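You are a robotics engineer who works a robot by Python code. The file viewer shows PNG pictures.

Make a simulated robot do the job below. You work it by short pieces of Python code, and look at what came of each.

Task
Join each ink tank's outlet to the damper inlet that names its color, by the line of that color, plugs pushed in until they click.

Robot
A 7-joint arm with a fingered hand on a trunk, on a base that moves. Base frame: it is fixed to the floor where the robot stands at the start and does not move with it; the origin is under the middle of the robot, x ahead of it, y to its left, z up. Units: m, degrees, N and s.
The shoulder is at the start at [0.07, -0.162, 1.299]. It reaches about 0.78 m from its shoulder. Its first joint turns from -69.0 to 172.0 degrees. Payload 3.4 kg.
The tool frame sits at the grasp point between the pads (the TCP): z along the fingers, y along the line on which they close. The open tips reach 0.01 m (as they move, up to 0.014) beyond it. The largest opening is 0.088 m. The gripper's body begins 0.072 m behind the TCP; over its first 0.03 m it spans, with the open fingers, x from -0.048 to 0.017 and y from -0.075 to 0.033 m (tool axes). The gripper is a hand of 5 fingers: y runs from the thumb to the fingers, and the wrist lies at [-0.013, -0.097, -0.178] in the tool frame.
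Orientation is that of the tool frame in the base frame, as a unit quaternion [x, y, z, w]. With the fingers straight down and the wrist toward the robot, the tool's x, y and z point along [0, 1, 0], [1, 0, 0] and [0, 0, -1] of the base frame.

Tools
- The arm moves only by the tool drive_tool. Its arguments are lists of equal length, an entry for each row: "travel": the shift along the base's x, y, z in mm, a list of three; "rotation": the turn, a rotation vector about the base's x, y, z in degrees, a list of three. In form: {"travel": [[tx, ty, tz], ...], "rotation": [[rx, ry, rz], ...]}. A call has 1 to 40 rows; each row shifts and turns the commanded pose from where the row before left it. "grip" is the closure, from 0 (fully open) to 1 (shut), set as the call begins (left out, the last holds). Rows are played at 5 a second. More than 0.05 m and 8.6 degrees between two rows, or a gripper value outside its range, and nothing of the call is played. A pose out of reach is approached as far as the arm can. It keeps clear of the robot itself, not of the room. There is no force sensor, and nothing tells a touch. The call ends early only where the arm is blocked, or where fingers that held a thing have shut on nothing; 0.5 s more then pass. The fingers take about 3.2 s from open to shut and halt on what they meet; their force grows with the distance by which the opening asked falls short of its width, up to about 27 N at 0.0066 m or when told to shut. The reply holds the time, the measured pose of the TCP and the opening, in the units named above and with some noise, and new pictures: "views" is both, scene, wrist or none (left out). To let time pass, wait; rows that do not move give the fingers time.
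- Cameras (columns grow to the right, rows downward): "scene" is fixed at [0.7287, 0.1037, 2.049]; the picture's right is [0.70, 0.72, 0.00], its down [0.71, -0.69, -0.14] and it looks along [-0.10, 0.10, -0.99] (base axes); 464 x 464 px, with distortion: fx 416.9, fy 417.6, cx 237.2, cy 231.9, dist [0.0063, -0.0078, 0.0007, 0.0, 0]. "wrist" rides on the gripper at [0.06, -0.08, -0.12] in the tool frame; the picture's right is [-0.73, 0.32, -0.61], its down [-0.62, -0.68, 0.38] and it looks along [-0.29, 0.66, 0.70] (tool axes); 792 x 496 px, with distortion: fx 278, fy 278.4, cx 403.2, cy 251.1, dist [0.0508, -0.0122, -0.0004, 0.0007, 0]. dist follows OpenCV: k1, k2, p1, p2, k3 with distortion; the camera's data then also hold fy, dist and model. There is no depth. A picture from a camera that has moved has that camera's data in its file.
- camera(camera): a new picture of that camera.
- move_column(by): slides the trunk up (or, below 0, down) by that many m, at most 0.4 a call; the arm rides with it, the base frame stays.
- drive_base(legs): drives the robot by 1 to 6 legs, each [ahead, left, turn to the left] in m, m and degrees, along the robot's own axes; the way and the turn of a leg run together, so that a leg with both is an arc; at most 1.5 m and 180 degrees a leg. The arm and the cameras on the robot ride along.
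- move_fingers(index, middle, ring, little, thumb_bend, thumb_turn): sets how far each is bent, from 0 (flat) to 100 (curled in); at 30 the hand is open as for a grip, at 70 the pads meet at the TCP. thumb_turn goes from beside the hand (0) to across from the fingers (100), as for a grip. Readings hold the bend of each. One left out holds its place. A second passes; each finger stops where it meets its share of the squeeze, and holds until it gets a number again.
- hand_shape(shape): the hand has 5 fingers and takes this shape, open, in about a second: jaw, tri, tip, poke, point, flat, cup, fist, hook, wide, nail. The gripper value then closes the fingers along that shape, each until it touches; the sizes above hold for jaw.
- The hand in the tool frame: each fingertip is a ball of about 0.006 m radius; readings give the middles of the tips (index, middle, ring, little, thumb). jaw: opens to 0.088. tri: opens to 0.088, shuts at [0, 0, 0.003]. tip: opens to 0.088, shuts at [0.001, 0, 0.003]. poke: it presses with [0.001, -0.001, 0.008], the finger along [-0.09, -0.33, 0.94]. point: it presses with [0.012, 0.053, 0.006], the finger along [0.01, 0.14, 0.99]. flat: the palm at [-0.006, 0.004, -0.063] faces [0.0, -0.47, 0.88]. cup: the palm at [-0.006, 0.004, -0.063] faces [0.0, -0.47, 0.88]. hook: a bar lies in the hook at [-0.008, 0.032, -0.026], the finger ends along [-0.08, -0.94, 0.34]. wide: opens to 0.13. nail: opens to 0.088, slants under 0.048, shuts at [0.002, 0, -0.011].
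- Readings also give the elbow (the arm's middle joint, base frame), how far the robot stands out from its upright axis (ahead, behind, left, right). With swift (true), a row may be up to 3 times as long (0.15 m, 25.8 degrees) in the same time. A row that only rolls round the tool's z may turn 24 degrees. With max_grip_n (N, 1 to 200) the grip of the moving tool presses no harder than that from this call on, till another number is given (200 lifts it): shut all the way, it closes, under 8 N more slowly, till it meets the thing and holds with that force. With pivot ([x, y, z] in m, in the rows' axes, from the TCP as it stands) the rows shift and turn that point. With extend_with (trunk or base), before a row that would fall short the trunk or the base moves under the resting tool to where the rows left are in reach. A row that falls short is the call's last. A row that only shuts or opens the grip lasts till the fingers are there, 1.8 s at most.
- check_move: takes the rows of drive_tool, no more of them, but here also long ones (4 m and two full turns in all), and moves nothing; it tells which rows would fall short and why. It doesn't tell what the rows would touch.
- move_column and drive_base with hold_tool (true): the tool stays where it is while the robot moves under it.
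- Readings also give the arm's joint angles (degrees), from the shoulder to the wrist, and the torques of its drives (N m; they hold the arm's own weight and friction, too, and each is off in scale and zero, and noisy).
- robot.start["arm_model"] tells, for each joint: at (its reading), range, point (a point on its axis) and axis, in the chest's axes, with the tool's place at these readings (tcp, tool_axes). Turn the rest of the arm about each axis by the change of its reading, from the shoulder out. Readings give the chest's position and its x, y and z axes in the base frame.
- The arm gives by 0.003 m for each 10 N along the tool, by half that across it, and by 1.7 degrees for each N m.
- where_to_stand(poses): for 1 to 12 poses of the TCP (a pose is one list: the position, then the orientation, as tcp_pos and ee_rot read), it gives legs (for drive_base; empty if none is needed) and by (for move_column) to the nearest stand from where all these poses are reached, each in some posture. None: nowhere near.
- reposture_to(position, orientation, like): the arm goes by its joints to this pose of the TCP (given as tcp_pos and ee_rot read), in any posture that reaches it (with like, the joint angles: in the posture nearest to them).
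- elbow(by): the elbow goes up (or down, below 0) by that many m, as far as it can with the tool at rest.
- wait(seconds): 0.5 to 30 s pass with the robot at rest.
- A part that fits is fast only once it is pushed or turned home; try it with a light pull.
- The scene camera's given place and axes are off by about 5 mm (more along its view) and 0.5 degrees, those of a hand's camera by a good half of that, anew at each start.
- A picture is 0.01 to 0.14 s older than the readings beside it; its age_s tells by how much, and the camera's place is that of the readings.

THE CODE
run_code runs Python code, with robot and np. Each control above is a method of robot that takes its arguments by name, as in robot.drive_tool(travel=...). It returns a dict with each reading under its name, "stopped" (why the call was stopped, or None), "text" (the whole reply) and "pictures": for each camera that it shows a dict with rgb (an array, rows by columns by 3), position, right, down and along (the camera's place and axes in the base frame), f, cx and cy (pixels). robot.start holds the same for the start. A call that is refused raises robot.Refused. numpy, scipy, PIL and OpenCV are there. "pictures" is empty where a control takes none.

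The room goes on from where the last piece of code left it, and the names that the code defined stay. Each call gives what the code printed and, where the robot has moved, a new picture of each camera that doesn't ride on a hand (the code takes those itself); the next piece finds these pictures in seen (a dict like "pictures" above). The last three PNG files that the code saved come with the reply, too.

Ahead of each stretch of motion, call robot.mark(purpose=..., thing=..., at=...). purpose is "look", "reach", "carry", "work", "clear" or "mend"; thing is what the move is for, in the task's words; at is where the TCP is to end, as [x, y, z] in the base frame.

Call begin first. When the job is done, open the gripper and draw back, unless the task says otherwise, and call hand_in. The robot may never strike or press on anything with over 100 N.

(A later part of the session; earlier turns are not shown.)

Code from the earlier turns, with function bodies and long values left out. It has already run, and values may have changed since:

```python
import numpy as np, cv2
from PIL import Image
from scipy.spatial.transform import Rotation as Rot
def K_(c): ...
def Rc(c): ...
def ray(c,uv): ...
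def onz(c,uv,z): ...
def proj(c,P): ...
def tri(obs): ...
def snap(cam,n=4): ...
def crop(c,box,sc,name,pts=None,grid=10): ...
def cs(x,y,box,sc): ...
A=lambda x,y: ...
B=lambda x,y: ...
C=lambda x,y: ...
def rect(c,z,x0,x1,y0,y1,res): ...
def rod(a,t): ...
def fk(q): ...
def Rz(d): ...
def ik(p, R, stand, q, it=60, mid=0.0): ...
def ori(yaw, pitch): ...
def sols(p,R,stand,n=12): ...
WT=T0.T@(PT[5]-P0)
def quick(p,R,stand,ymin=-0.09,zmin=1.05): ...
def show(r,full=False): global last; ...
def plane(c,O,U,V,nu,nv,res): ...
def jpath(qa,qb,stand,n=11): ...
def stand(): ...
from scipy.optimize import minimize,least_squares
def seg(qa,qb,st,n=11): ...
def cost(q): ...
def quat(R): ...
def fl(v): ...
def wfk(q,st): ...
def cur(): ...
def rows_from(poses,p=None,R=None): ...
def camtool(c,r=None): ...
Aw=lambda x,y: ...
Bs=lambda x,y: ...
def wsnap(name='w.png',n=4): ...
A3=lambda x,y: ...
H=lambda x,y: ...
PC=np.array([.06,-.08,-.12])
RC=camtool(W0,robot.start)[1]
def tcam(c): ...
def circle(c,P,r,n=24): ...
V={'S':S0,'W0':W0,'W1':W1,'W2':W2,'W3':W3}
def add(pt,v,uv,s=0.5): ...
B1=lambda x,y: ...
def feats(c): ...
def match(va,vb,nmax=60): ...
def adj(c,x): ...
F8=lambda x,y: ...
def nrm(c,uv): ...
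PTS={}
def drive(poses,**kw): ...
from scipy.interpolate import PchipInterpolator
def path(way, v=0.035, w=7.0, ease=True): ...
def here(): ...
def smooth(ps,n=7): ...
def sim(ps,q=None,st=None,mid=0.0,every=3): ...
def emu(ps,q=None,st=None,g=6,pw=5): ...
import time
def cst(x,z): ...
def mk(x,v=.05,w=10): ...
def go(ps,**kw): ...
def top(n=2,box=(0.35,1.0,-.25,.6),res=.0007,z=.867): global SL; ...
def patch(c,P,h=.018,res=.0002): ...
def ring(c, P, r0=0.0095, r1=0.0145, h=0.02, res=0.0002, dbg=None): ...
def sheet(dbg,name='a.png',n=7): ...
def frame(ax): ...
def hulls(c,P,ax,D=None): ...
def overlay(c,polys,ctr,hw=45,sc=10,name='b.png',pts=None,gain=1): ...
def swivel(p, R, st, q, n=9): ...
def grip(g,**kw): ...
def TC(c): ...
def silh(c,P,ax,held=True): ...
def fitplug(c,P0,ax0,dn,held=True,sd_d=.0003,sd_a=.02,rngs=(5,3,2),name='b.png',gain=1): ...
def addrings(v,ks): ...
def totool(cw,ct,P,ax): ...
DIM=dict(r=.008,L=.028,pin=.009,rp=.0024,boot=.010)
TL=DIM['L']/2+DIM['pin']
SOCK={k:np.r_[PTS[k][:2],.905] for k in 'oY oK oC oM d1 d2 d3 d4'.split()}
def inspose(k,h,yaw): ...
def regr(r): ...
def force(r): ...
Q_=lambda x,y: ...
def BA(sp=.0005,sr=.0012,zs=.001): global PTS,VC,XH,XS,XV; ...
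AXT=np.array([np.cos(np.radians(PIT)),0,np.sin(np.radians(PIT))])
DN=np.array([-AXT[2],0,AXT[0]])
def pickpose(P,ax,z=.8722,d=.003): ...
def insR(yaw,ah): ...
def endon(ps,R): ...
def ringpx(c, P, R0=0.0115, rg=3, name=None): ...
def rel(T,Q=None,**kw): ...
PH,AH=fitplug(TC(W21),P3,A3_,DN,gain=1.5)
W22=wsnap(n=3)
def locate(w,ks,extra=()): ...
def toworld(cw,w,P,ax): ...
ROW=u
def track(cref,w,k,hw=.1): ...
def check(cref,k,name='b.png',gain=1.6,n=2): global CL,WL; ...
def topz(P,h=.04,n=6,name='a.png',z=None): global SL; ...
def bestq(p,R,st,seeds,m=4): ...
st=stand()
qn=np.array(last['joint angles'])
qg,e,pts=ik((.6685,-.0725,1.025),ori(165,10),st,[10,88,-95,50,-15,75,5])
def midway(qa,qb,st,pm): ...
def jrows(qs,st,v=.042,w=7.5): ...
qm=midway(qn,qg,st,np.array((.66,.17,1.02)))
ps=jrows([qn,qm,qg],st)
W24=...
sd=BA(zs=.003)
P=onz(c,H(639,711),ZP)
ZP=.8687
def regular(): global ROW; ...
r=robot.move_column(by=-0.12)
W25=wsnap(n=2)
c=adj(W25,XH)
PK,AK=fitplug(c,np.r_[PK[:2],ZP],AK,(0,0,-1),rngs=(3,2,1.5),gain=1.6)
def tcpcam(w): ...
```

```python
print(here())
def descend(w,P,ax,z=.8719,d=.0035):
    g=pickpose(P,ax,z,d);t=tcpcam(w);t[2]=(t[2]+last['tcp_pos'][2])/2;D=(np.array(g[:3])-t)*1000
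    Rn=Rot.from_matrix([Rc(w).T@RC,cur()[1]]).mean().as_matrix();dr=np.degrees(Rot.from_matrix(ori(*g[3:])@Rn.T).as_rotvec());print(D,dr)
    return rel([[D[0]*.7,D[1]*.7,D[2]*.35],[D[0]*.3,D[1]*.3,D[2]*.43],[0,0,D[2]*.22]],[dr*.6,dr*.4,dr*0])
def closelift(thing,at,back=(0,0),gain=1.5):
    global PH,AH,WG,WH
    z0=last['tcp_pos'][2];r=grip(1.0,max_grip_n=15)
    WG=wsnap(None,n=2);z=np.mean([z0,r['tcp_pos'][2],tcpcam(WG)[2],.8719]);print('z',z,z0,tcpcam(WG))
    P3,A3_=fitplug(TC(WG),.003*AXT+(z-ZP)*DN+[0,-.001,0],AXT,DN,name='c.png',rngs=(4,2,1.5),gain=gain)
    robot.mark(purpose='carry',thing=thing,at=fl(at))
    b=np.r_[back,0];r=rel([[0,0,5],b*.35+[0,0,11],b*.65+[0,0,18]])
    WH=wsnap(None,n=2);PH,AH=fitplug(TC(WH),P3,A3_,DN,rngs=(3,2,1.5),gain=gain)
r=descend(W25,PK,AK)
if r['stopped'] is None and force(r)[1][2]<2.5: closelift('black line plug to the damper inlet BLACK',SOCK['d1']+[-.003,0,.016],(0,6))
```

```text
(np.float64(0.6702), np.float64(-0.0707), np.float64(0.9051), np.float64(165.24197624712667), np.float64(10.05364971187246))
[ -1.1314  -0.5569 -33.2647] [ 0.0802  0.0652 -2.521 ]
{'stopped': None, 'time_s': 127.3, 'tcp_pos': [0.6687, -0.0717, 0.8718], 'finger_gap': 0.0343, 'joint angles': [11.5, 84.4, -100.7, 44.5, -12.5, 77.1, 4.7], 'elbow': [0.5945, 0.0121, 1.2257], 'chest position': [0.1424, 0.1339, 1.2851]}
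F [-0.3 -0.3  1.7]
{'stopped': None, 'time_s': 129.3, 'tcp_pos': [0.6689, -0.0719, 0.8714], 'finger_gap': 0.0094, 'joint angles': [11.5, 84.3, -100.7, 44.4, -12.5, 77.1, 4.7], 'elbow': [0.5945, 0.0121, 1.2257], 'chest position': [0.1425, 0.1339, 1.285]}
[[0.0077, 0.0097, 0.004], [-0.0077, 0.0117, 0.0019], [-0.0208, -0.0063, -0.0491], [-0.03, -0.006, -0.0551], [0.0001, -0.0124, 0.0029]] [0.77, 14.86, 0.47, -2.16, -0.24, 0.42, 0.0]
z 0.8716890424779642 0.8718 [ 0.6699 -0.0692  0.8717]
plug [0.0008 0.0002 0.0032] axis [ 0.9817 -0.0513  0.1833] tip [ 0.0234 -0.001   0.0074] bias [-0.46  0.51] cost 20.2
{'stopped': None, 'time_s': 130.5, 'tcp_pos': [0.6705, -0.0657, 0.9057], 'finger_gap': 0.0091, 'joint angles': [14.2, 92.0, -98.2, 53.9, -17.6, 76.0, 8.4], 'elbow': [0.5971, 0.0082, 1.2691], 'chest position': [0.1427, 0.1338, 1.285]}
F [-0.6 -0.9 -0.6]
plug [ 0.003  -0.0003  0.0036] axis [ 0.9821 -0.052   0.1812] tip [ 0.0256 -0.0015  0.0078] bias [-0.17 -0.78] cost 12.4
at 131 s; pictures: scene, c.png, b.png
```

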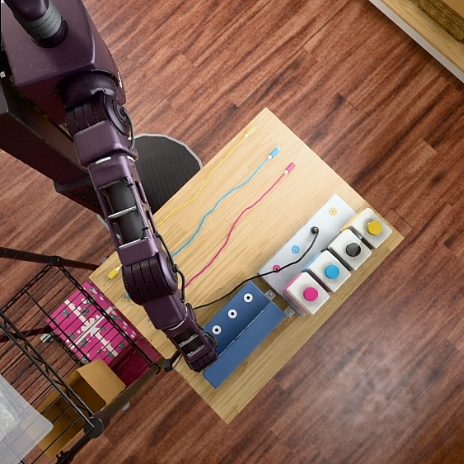

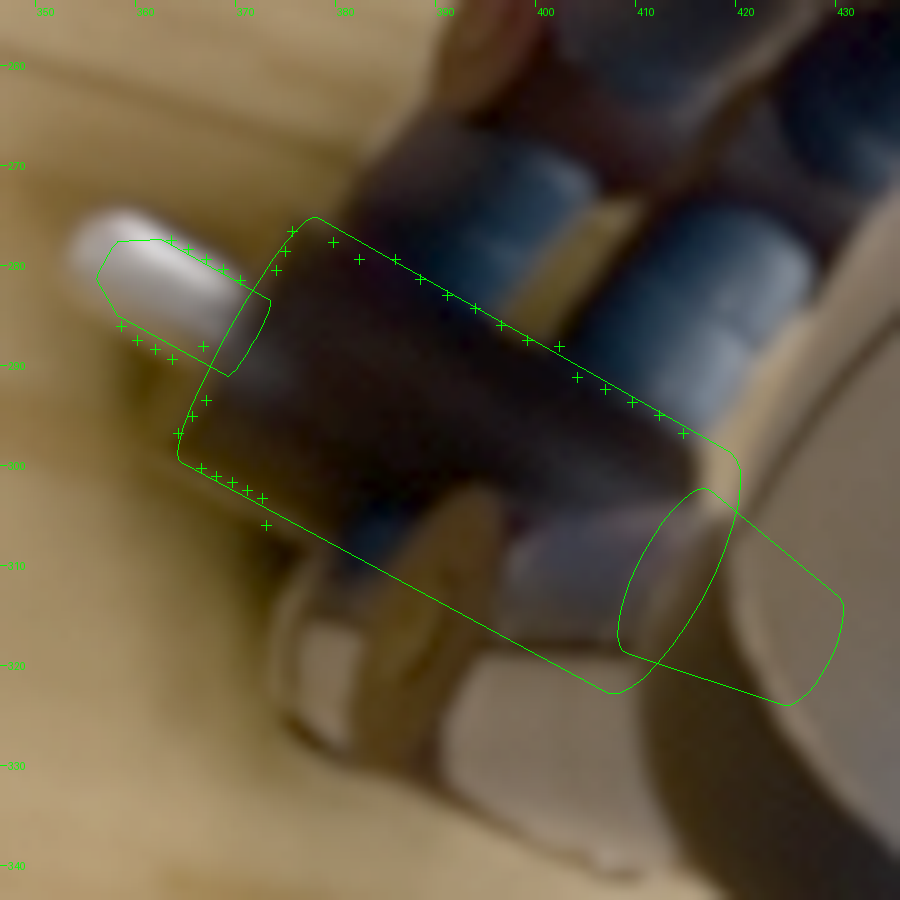

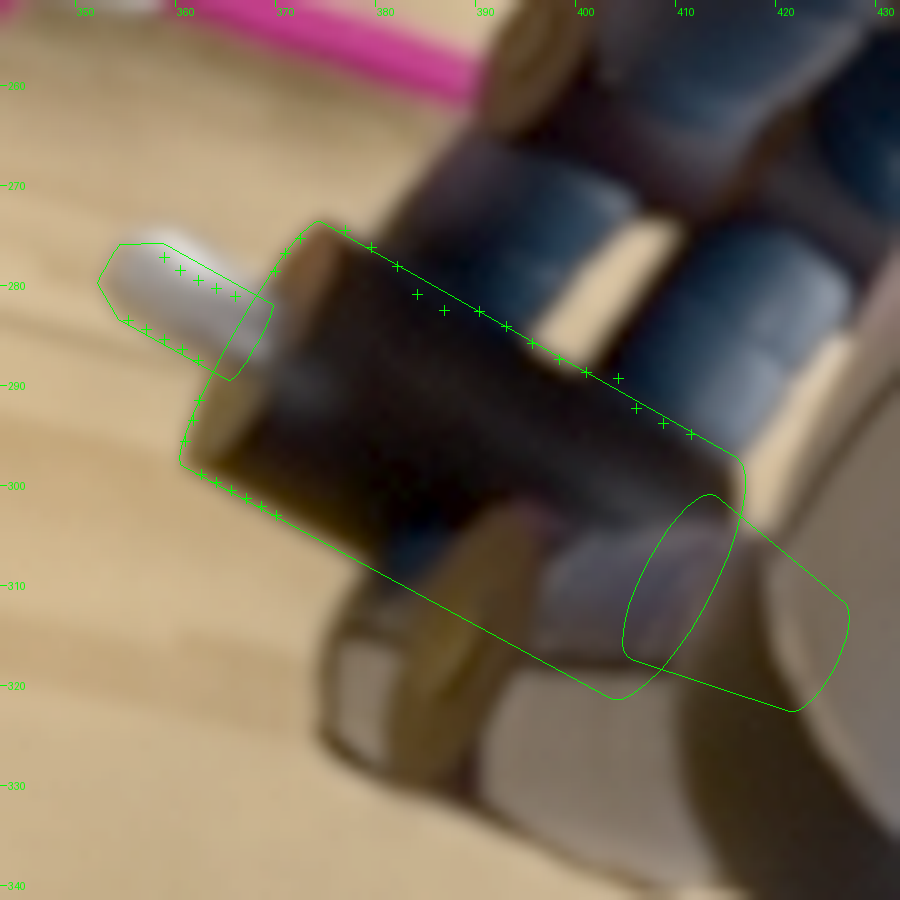

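```python
PH=np.array([.003,-.0006,.0034]);AH=np.array([.984,-.04,.172]);AH/=np.linalg.norm(AH)
r=robot.move_column(by=0.06);show(r)
def clear(ps):
    m=[]
    for p,R in ps:
        for x,rad in ((WT,.06),(np.array([-.013,-.06,-.13]),.045),(PC+[.005,-.01,-.01],.02),(np.array([-.02,0,-.06]),.045)):
            X=p+R@x;m.append((np.linalg.norm(X[:2]-[.726,-.225])-.014-rad,X[1]+.212-rad))
    return np.min(m,0).round(3)
YAW=85
p,R=inspose('d1',.04,YAW);print(p,R@PC)
ps=endon(path([here(),(.69,0.0,1.0,135,-25),(.73,.07,1.0,102,-62),(*p,YAW,-80)],v=.03,w=6.5),R);print(len(ps),clear(ps))
c=robot.check_move(**rows_from(ps+[inspose('d1',-.018,YAW)]))['text'];print(c)
if 'every row' in c:
    r=go(ps);print(r['fingertips'])
    time.sleep(.6);W26=wsnap(n=3);top()
    P2,A2=fitplug(TC(W26),PH,AH,DN,rngs=(3,2,1.5),gain=2)
```

```text
{'stopped': None, 'time_s': 131.8, 'tcp_pos': [0.6703, -0.065, 0.9641], 'finger_gap': 0.009, 'joint angles': [11.4, 91.8, -95.7, 53.8, -17.3, 75.9, 8.3], 'elbow': [0.5976, 0.0061, 1.325], 'chest position': [0.1435, 0.1328, 1.3458]}
[0.763  0.1141 0.9721] [-0.1349 -0.0669 -0.0416]
21 [0.036 0.034]
would fall short: row 18, 19, 20, 21, 22 (row 18: joint 3, 6 at its end (1 is at the shoulder); short by 0.004 m and 2.0 degrees; another posture of the arm reaches the last pose; with extend_with the robot looks for a place from which the rows are in reach)
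fingertips at the last pose, as now bent (base frame): [[0.766, 0.124, 0.908], [0.768, 0.125, 0.923], [0.712, 0.113, 0.945], [0.71, 0.112, 0.955], [0.765, 0.101, 0.914]]
at 132 s; pictures: scene
```

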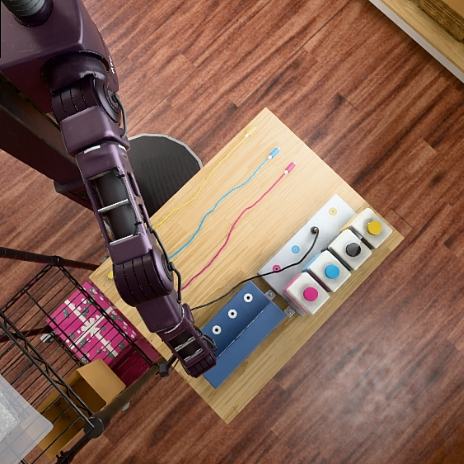

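```python
st=stand();qn=np.array(last['joint angles'])
swivel(p,R,st,np.array([30,100,-140,95,-30,-80,60.]))
def withq3(p,R,st,q,q3):
    s=least_squares(lambda x:(lambda a:np.r_[a[0]-p,.25*Rot.from_matrix(R@a[1].T).as_rotvec()])(wfk(np.insert(x,2,q3),st)),np.delete(np.array(q,float),2));return np.insert(s.x,2,q3)
def fixends(ps,p,R):
    p0,R0=cur();pa,Ra=wfk(np.array(last['joint angles']),stand());n=len(ps);d0=Rot.from_matrix(R0@Ra.T).as_rotvec();d1=Rot.from_matrix(R@ps[-1][1].T).as_rotvec();e1=p-ps[-1][0]
    return [(x+(p0-pa)*(1-t)+e1*t,Rot.from_rotvec(d0*(1-t)+d1*t).as_matrix()@Q) for (x,Q),t in zip(ps,np.arange(1,n+1)/n)]
for q3 in (-60,-40,-20):
    qg=withq3(p,R,st,[-20,75,-40,95,-70,-50,70],q3)
    qm=midway(qn,qg,st,np.array((.70,.03,1.0)));ps=fixends(jrows([qn,qm,qg],st,.03,6.5),p,R)
    print(qg.round(0),qm.round(0),len(ps),clear(ps),robot.check_move(**rows_from(ps+[inspose('d1',-.018,YAW)]))['text'].split('\n')[0])
    print(np.array([np.r_[x,Q@AH] for x,Q in ps[::3]]).round(2))
```

```text
[  45.   78. -140.   92.  -48.  -94.   93.] 0.0 [0.61 0.05 1.27]
    [  29.   81. -120.   92.  -52.  -91.   90.] 0.0 [0.6  0.03 1.27]
    [  12.   81. -100.   92.  -55.  -88.   88.] 0.0 [0.6  0.02 1.27]
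    [ -6.  81. -80.  92. -57. -86.  86.] 0.0 [0.59 0.   1.27]
    [-23.  81. -60.  92. -59. -83.  85.] 0.0 [ 0.59 -0.01  1.27]
    [-39.  78. -40.  92. -63. -79.  82.] 0.0 [ 0.58 -0.02  1.27]
    [-52.  72. -20.  92. -68. -72.  79.] 0.0 [ 0.56 -0.05  1.26]
    [-57.  59.   0.  92. -79. -57.  74.] 0.0 [ 0.51 -0.09  1.24]
    [-52.  38.  20.  92. -99. -33.  74.] 0.0 [ 0.43 -0.11  1.18]
    [ -39.   18.   40.   92. -170.  -11.  125.] 0.0 [ 0.36 -0.06  1.11]
[-23.  81. -60.  92. -59. -83.  85.] [ -3. 115. -78. 109. -37.   1.  48.] 23 [0.061 0.061] every row is in reach
[[ 0.67 -0.07  0.97 -0.27 -0.96  0.02]
 [ 0.65 -0.04  0.99 -0.33 -0.94  0.03]
 [ 0.67  0.01  0.99 -0.37 -0.92 -0.13]
 [ 0.72  0.04  1.   -0.35 -0.87 -0.34]
 [ 0.76  0.09  1.   -0.29 -0.75 -0.59]
 [ 0.77  0.12  0.99 -0.22 -0.54 -0.81]
 [ 0.77  0.13  0.98 -0.13 -0.27 -0.95]
 [ 0.76  0.12  0.97 -0.02 -0.03 -1.  ]]
[-39.  78. -40.  92. -63. -79.  82.] [-12. 116. -71. 109. -38.   1.  47.] 24 [0.06 0.06] every row is in reach
[[ 0.67 -0.07  0.97 -0.27 -0.96  0.02]
 [ 0.65 -0.05  0.99 -0.3  -0.95  0.07]
 [ 0.67  0.    1.   -0.3  -0.95 -0.07]
 [ 0.72  0.05  1.   -0.26 -0.92 -0.28]
 [ 0.75  0.11  0.99 -0.21 -0.81 -0.54]
 [ 0.76  0.15  0.98 -0.18 -0.6  -0.78]
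 [ 0.76  0.16  0.97 -0.15 -0.34 -0.93]
 [ 0.76  0.13  0.97 -0.05 -0.08 -1.  ]]
[-52.  72. -20.  92. -68. -72.  79.] [-19. 117. -66. 109. -41.   1.  46.] 25 [0.056 0.057] every row is in reach
[[ 0.67 -0.07  0.97 -0.27 -0.96  0.02]
 [ 0.66 -0.07  1.   -0.27 -0.96  0.12]
 [ 0.67 -0.01  1.   -0.22 -0.98  0.  ]
 [ 0.72  0.06  0.99 -0.15 -0.96 -0.22]
 [ 0.73  0.13  0.98 -0.11 -0.86 -0.5 ]
 [ 0.73  0.17  0.96 -0.13 -0.65 -0.75]
 [ 0.74  0.19  0.96 -0.15 -0.39 -0.91]
 [ 0.75  0.16  0.96 -0.09 -0.13 -0.99]
 [ 0.76  0.11  0.97  0.   -0.   -1.  ]]
at 132 s; pictures: scene
```

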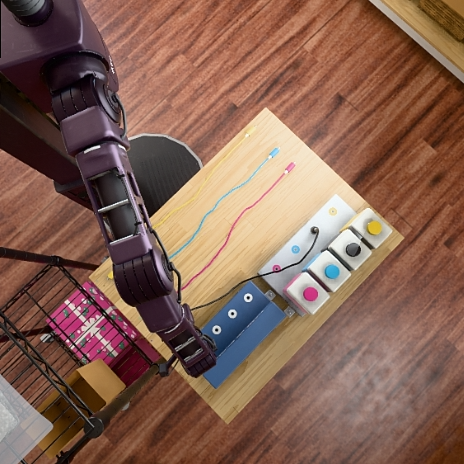

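```python
qg=withq3(p,R,st,[-20,75,-40,95,-70,-50,70],-55);qm=midway(qn,qg,st,np.array((.695,.025,1.0)));ps=fixends(jrows([qn,qm,qg],st,.03,6.5),p,R)
r=go(ps);print(r['fingertips'])
time.sleep(.6);W26=wsnap(n=3);top()
P2,A2=fitplug(TC(W26),PH,AH,DN,rngs=(3,2,1.5),gain=2)
```

```text
{'stopped': None, 'time_s': 137.0, 'tcp_pos': [0.7624, 0.1142, 0.9741], 'finger_gap': 0.0081, 'joint angles': [-33.6, 79.2, -46.9, 92.2, -61.7, -81.0, 83.5], 'elbow': [0.5767, -0.016, 1.2719], 'chest position': [0.1441, 0.1335, 1.3483]}
[[0.0082, 0.0096, 0.0033], [-0.0074, 0.0099, 0.0034], [-0.0208, -0.0039, -0.0552], [-0.0302, -0.0046, -0.0588], [0.0019, -0.0124, 0.0034]]
plug [ 0.0045 -0.0005  0.0037] axis [0.9836 0.0517 0.1729] tip [0.0271 0.0007 0.0076] bias [-0.05 -0.64] cost 17.9
at 138 s; pictures: scene, w.png, a.png, b.png
```

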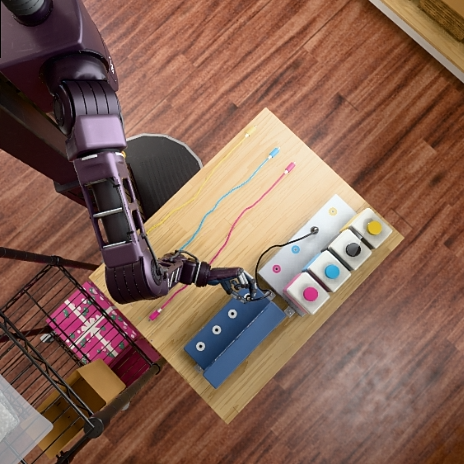

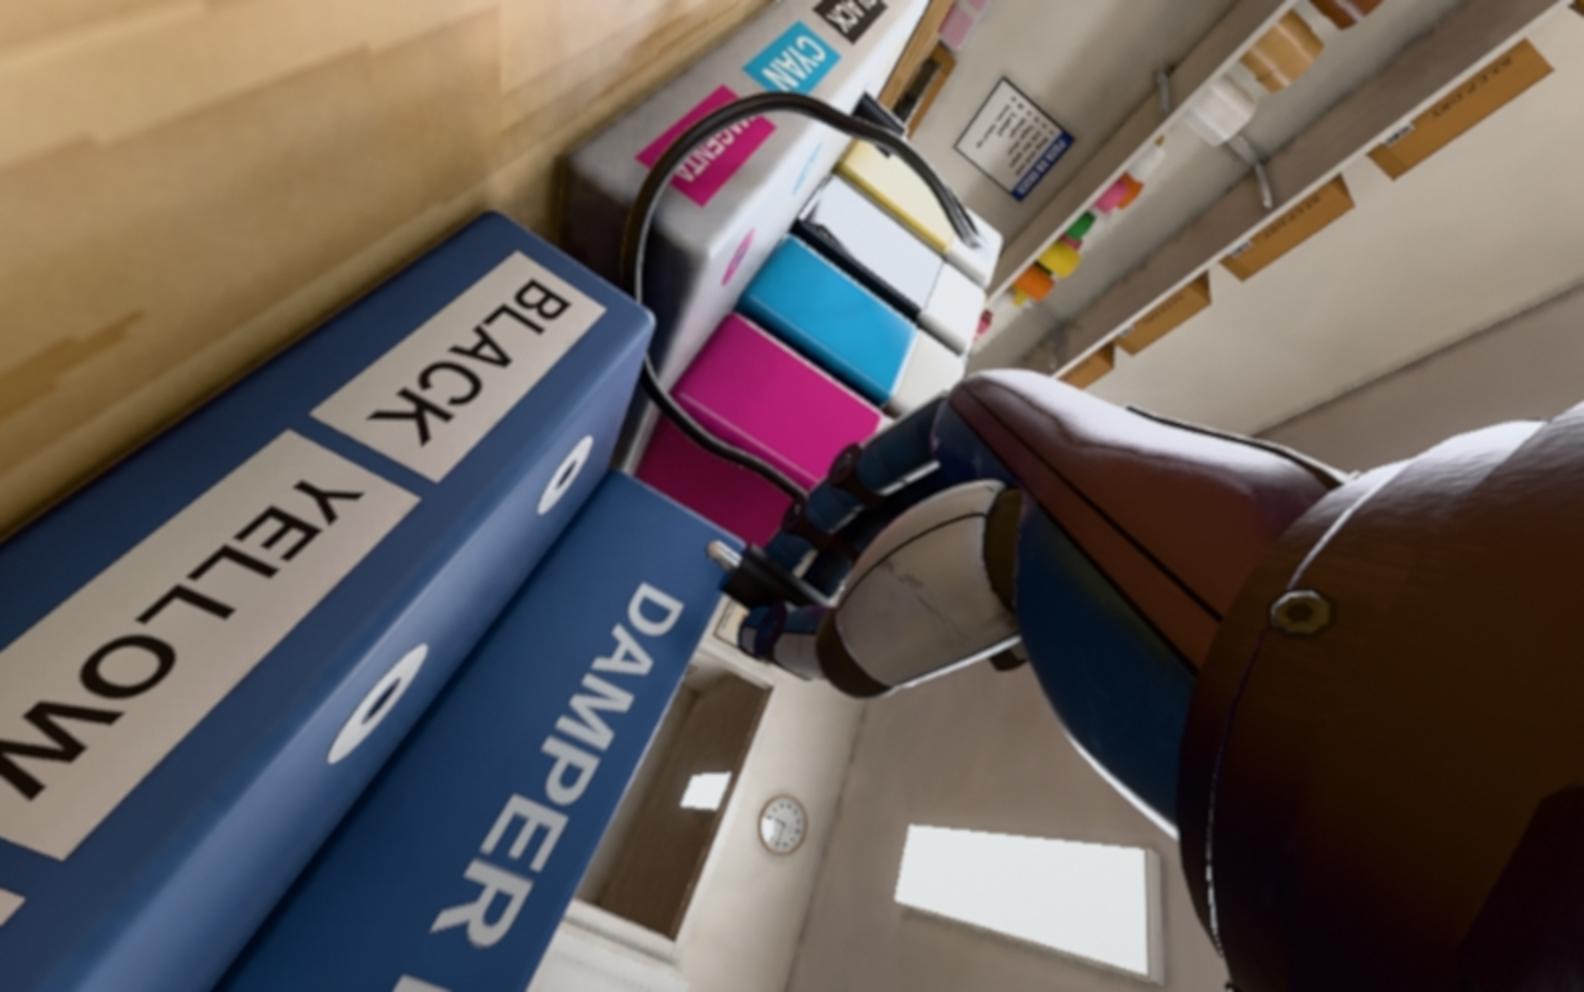

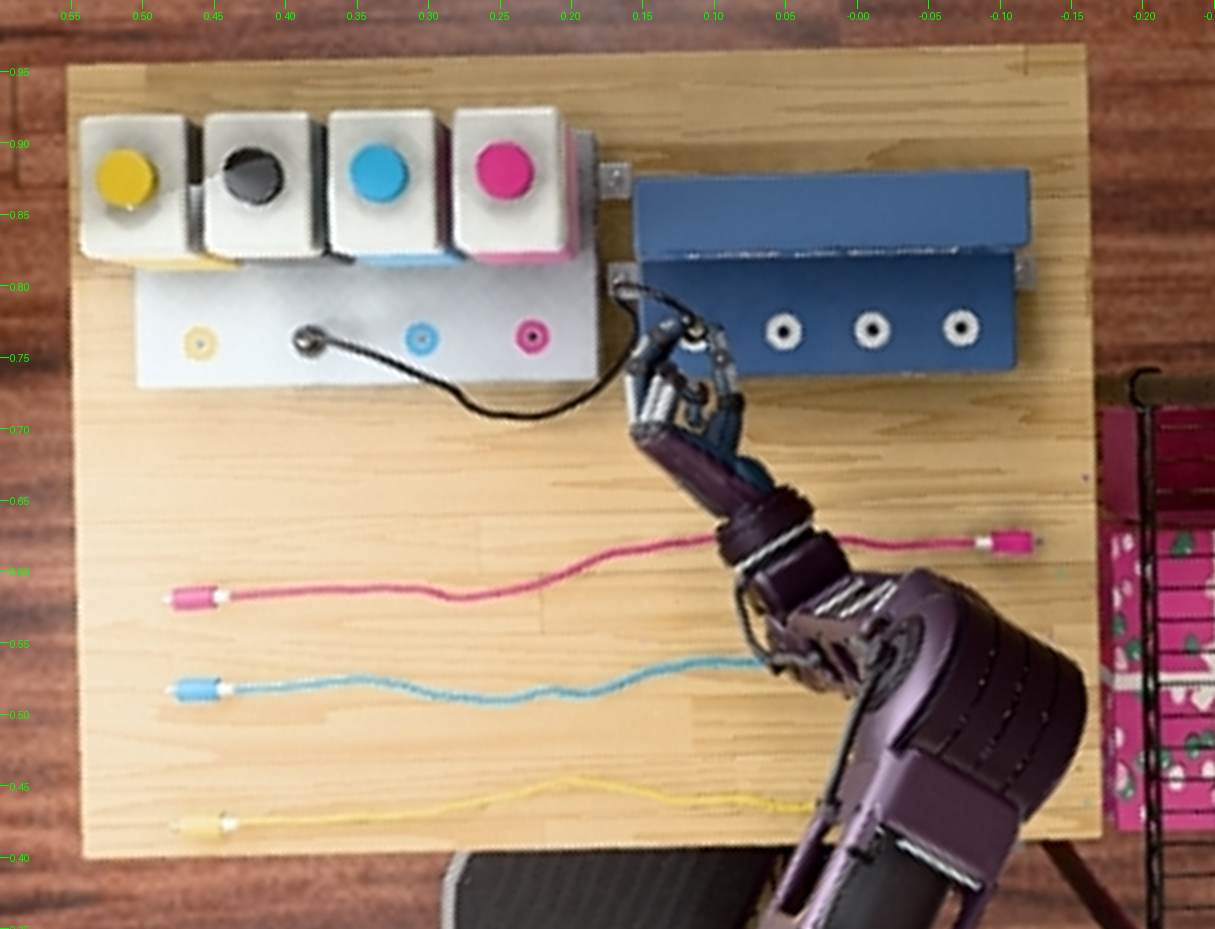

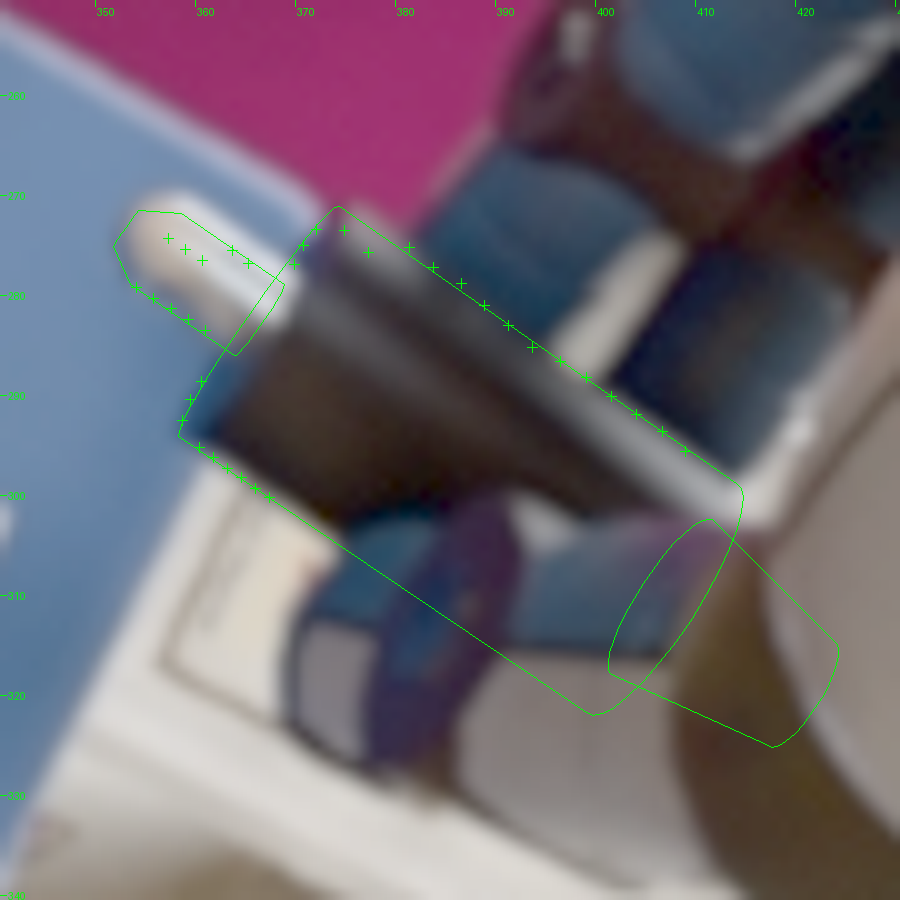

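```python
W26=wsnap(None,n=12);SL=adj(snap('scene',12),XS)
cw=locate(W26,['d1','d2','oM']);Pw,aw=toworld(cw,W26,P2,A2);print((Pw+TL*aw-SOCK['d1'])*1000,aw)
overlay(SL,hulls(SL,Pw,aw),proj(SL,Pw),14,32,'a.png',pts=proj(SL,SOCK['d1']),gain=1.5)
def enh(w,box=(345,262,425,330),sc=10):
    a=w['rgb'][box[1]:box[3],box[0]:box[2]].astype(float);a=np.clip((a/190)**.55*255,0,255).astype(np.uint8);return cv2.resize(a,None,fx=sc,fy=sc,interpolation=cv2.INTER_CUBIC)
Image.fromarray(np.vstack([np.hstack([enh(WH),enh(W26)]),np.hstack([enh(WG),enh(W22)])])).save('b.png')
```

```text
pose corr [-0.2   0.55  0.43  0.6  -0.33 -0.3 ] res [-0.3  0.4  0.1 -0.2  0.2 -0. ]
[ 0.5794  2.5732 40.7071] [ 0.0139  0.0924 -0.9956]
at 138 s; pictures: a.png, b.png
```

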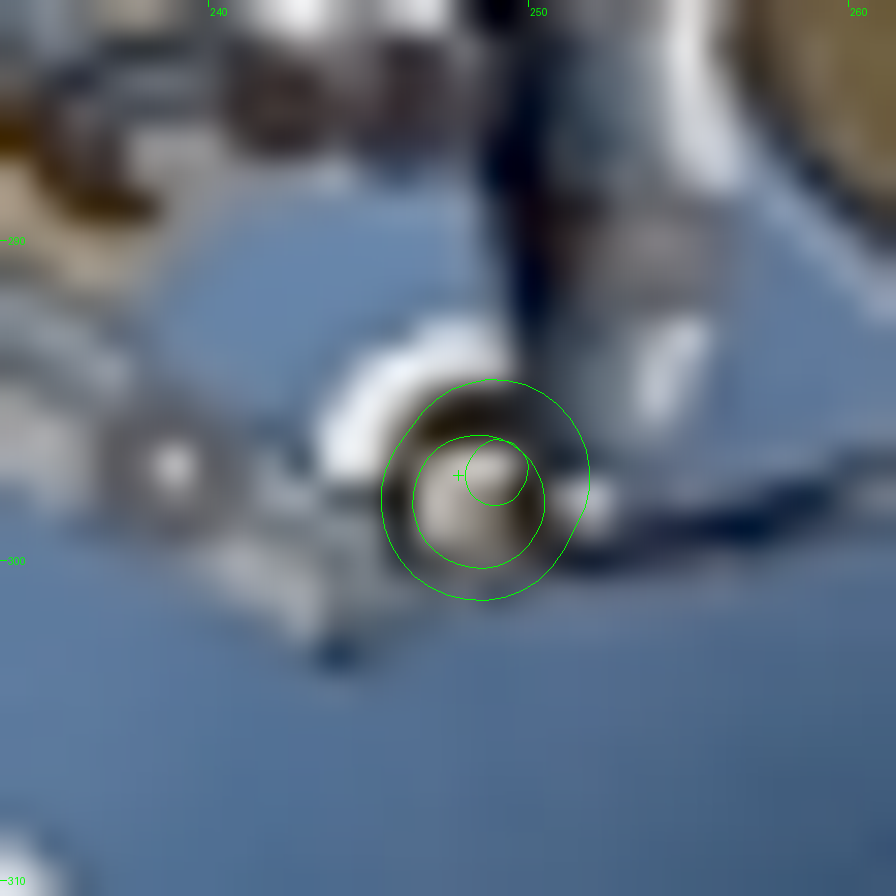

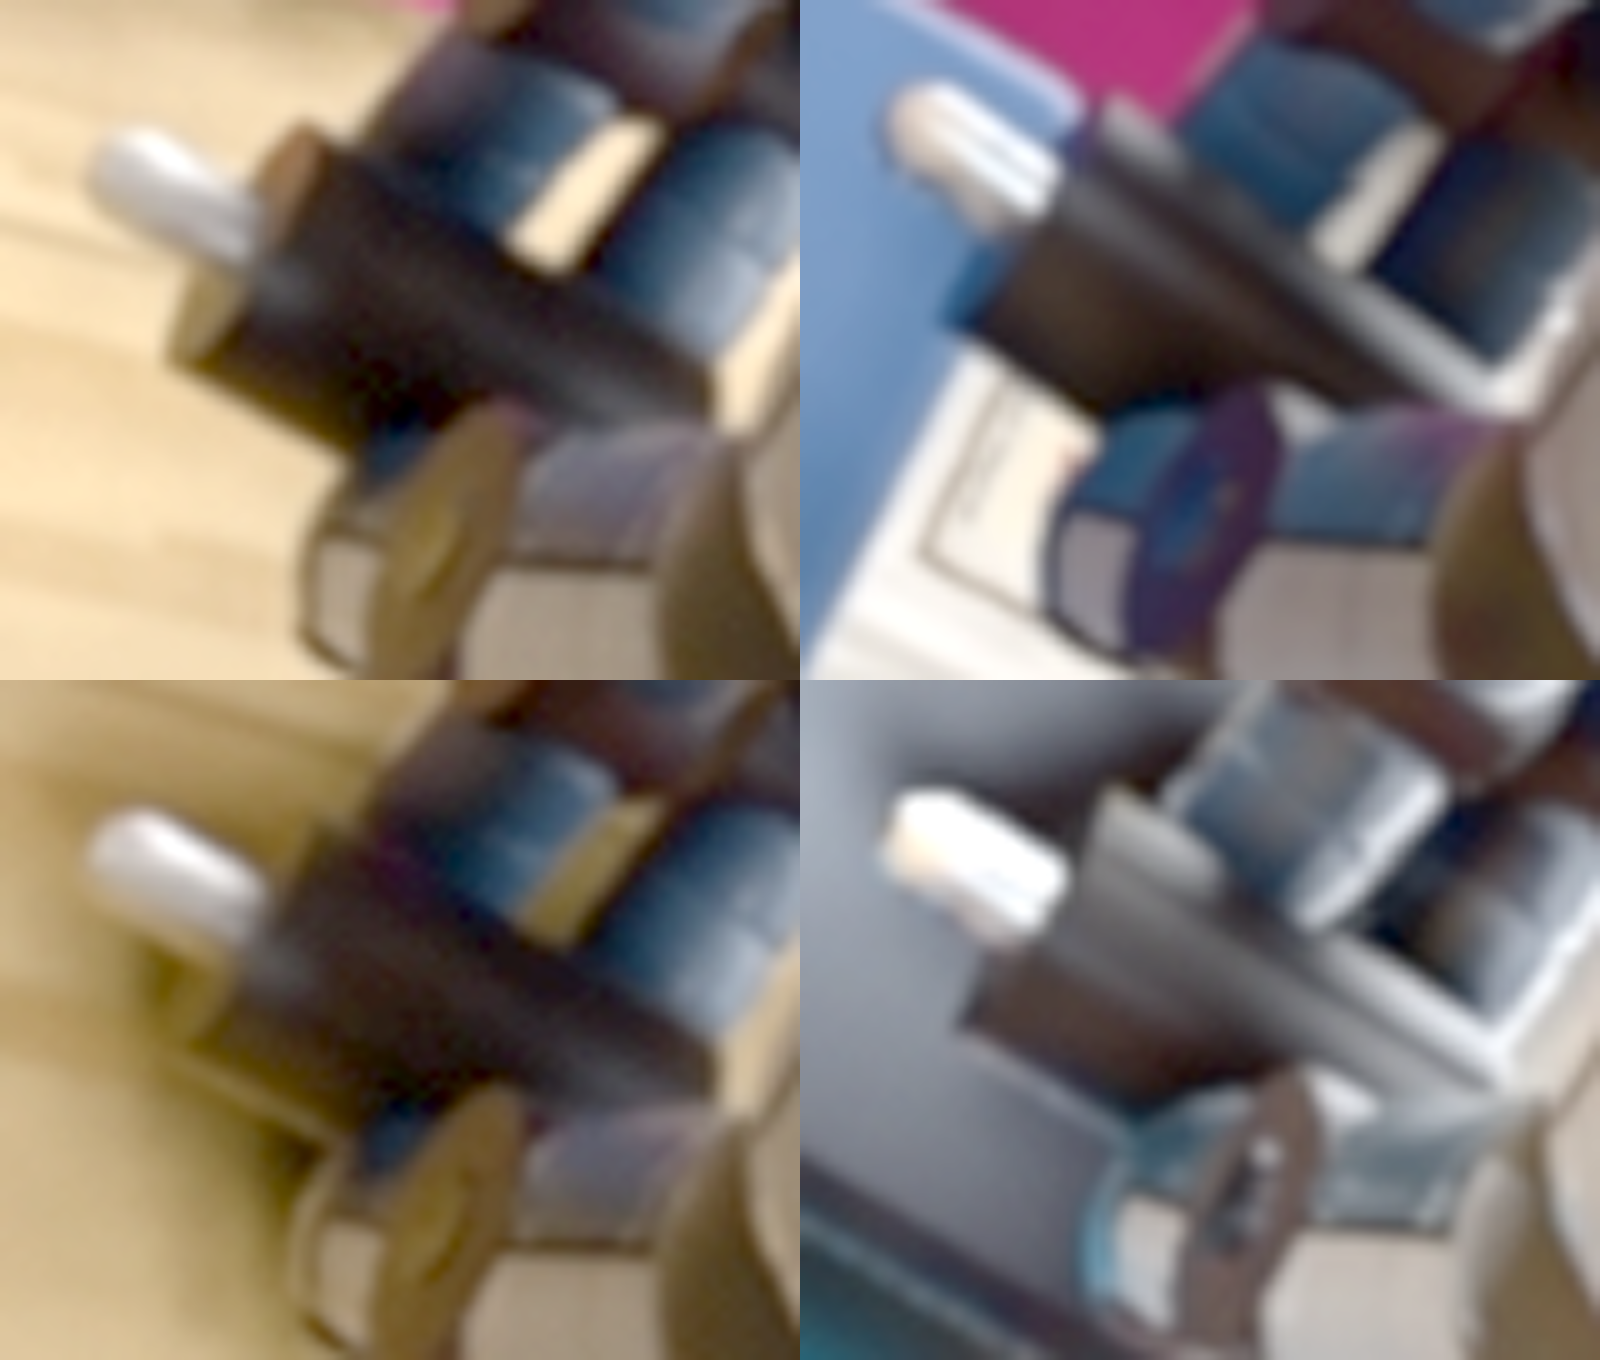

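```python
def settip(w,P,ax,uv,dd=0.):
    # move the model so that the centre of the pin's round end lies on the seen ray
    ct=TC(w);X=P+(TL-.0026)*ax;o,d=ray(ct,uv);X2=o+d*((X-o)@d+dd);B_=P-.008*ax;a=X2-B_;a/=np.linalg.norm(a)
    print('shift mm',((X2-X)*1000).round(2),a);return X2-(TL-.0026)*a,a
def approach(w,cw,k,h=.004):
    Pw,aw=toworld(cw,w,PH,AH);tcp,_=toworld(cw,w,np.zeros(3),AH);rv=np.cross(aw,[0,0,-1.])
    if np.linalg.norm(rv)<.012: rv*=0
    tip=tcp+Rot.from_rotvec(rv).as_matrix()@(Pw+TL*aw-tcp);D=(SOCK[k]+[0,0,h]-tip)*1000;dr=np.degrees(rv);print('move',D,dr)
    return rel([[D[0]*.5,D[1]*.5,D[2]*.25],[D[0]*.5,D[1]*.5,D[2]*.37],[0,0,D[2]*.26],[0,0,D[2]*.12]],[dr*.5,dr*.5,dr*0,dr*0])
PH,AH=settip(W26,P2,A2,(356.5,273.9),-.0007)
CREF=cw;r=approach(W26,cw,'d1');time.sleep(.4)
e=check(CREF,'d1',n=4);Image.fromarray(WL['rgb']).save('w.png')
```

```text
shift mm [ 1.07  0.36 -0.82] [0.9883 0.0624 0.1395]
move [ -0.0915  -0.033  -35.7961] [-6.0699 -1.0748 -0.    ]
{'stopped': None, 'time_s': 138.6, 'tcp_pos': [0.762, 0.1128, 0.9391], 'finger_gap': 0.0074, 'joint angles': [-35.3, 70.5, -37.9, 85.5, -66.5, -71.9, 75.3], 'elbow': [0.5559, -0.0333, 1.2392], 'chest position': [0.143, 0.1337, 1.3465]}
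F [-0.9 -0.7  0.7]
track n 50 corr [ 1.08  1.05 -0.33  0.7   0.06  0.59] med res 0.05
tip-socket mm [-0.37 -0.51  5.93] [-0.0012  0.     -1.    ]
at 139 s; pictures: scene, b.png, w.png
```

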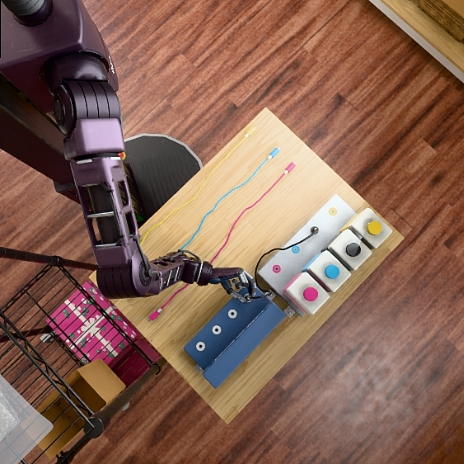

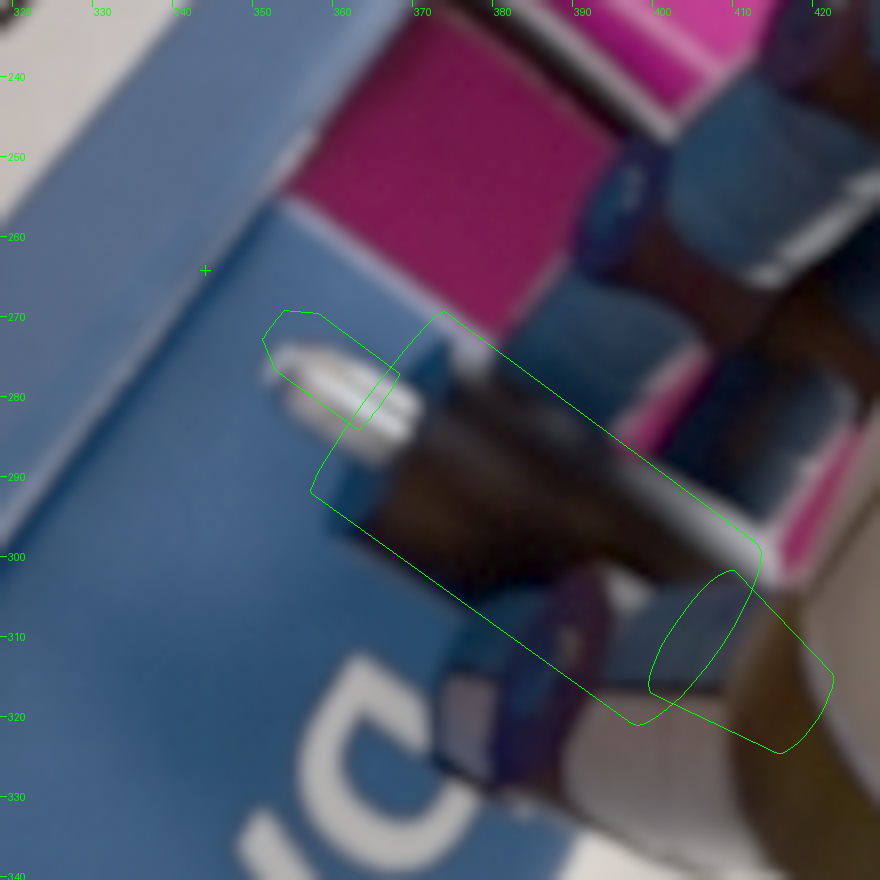

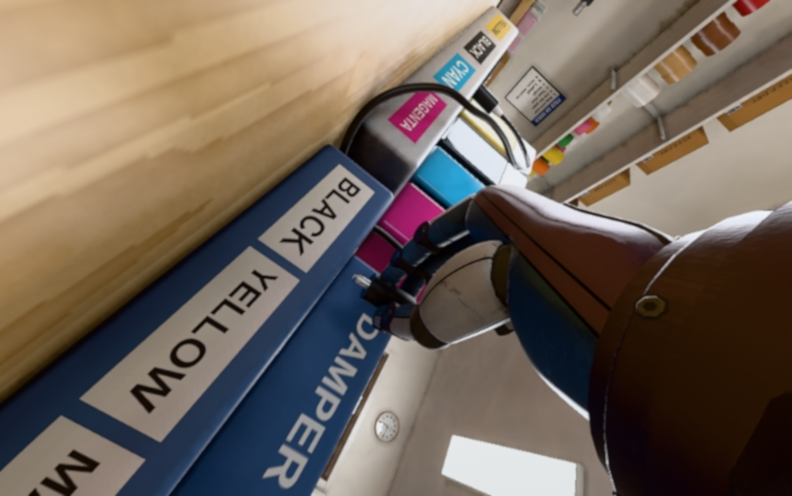

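```python
Wp=WL;print(last['fingertips'],last['bend'])
WL=wsnap(None,n=10);CL=track(CREF,WL,'d1');SL=adj(snap('scene',10),XS)
P2,A2=fitplug(TC(WL),np.array([.003,-.0008,.0036]),np.array([.988,0,.15]),DN,rngs=(3,2,1.5),gain=2,name='c.png')
Pw,aw=toworld(CL,WL,P2,A2);print((Pw+TL*aw-SOCK['d1'])*1000,aw)
overlay(SL,hulls(SL,Pw,aw),proj(SL,Pw),14,32,'a.png',pts=proj(SL,SOCK['d1']),gain=1.5)
Image.fromarray(np.vstack([np.hstack([enh(WH),enh(W26)]),np.hstack([enh(Wp),enh(WL)])])).save('b.png')
```

```text
[[0.0082, 0.0096, 0.0033], [-0.0068, 0.0109, 0.0039], [-0.0208, -0.0039, -0.0552], [-0.0302, -0.0046, -0.0588], [0.0011, -0.0128, 0.0031]] [66.0, 65.0, 100.0, 100.0, 66.0, 100.0]
track n 50 corr [ 1.08  1.05 -0.33  0.69  0.06  0.6 ] med res 0.05
plug [ 0.0038 -0.0004  0.0037] axis [ 0.9885 -0.0216  0.1499] tip [ 0.0265 -0.0009  0.0072] bias [0.07 0.19] cost 10.1
[ 0.1428 -2.3862  7.638 ] [ 0.0015 -0.0846 -0.9964]
at 139 s; pictures: c.png, a.png, b.png
```

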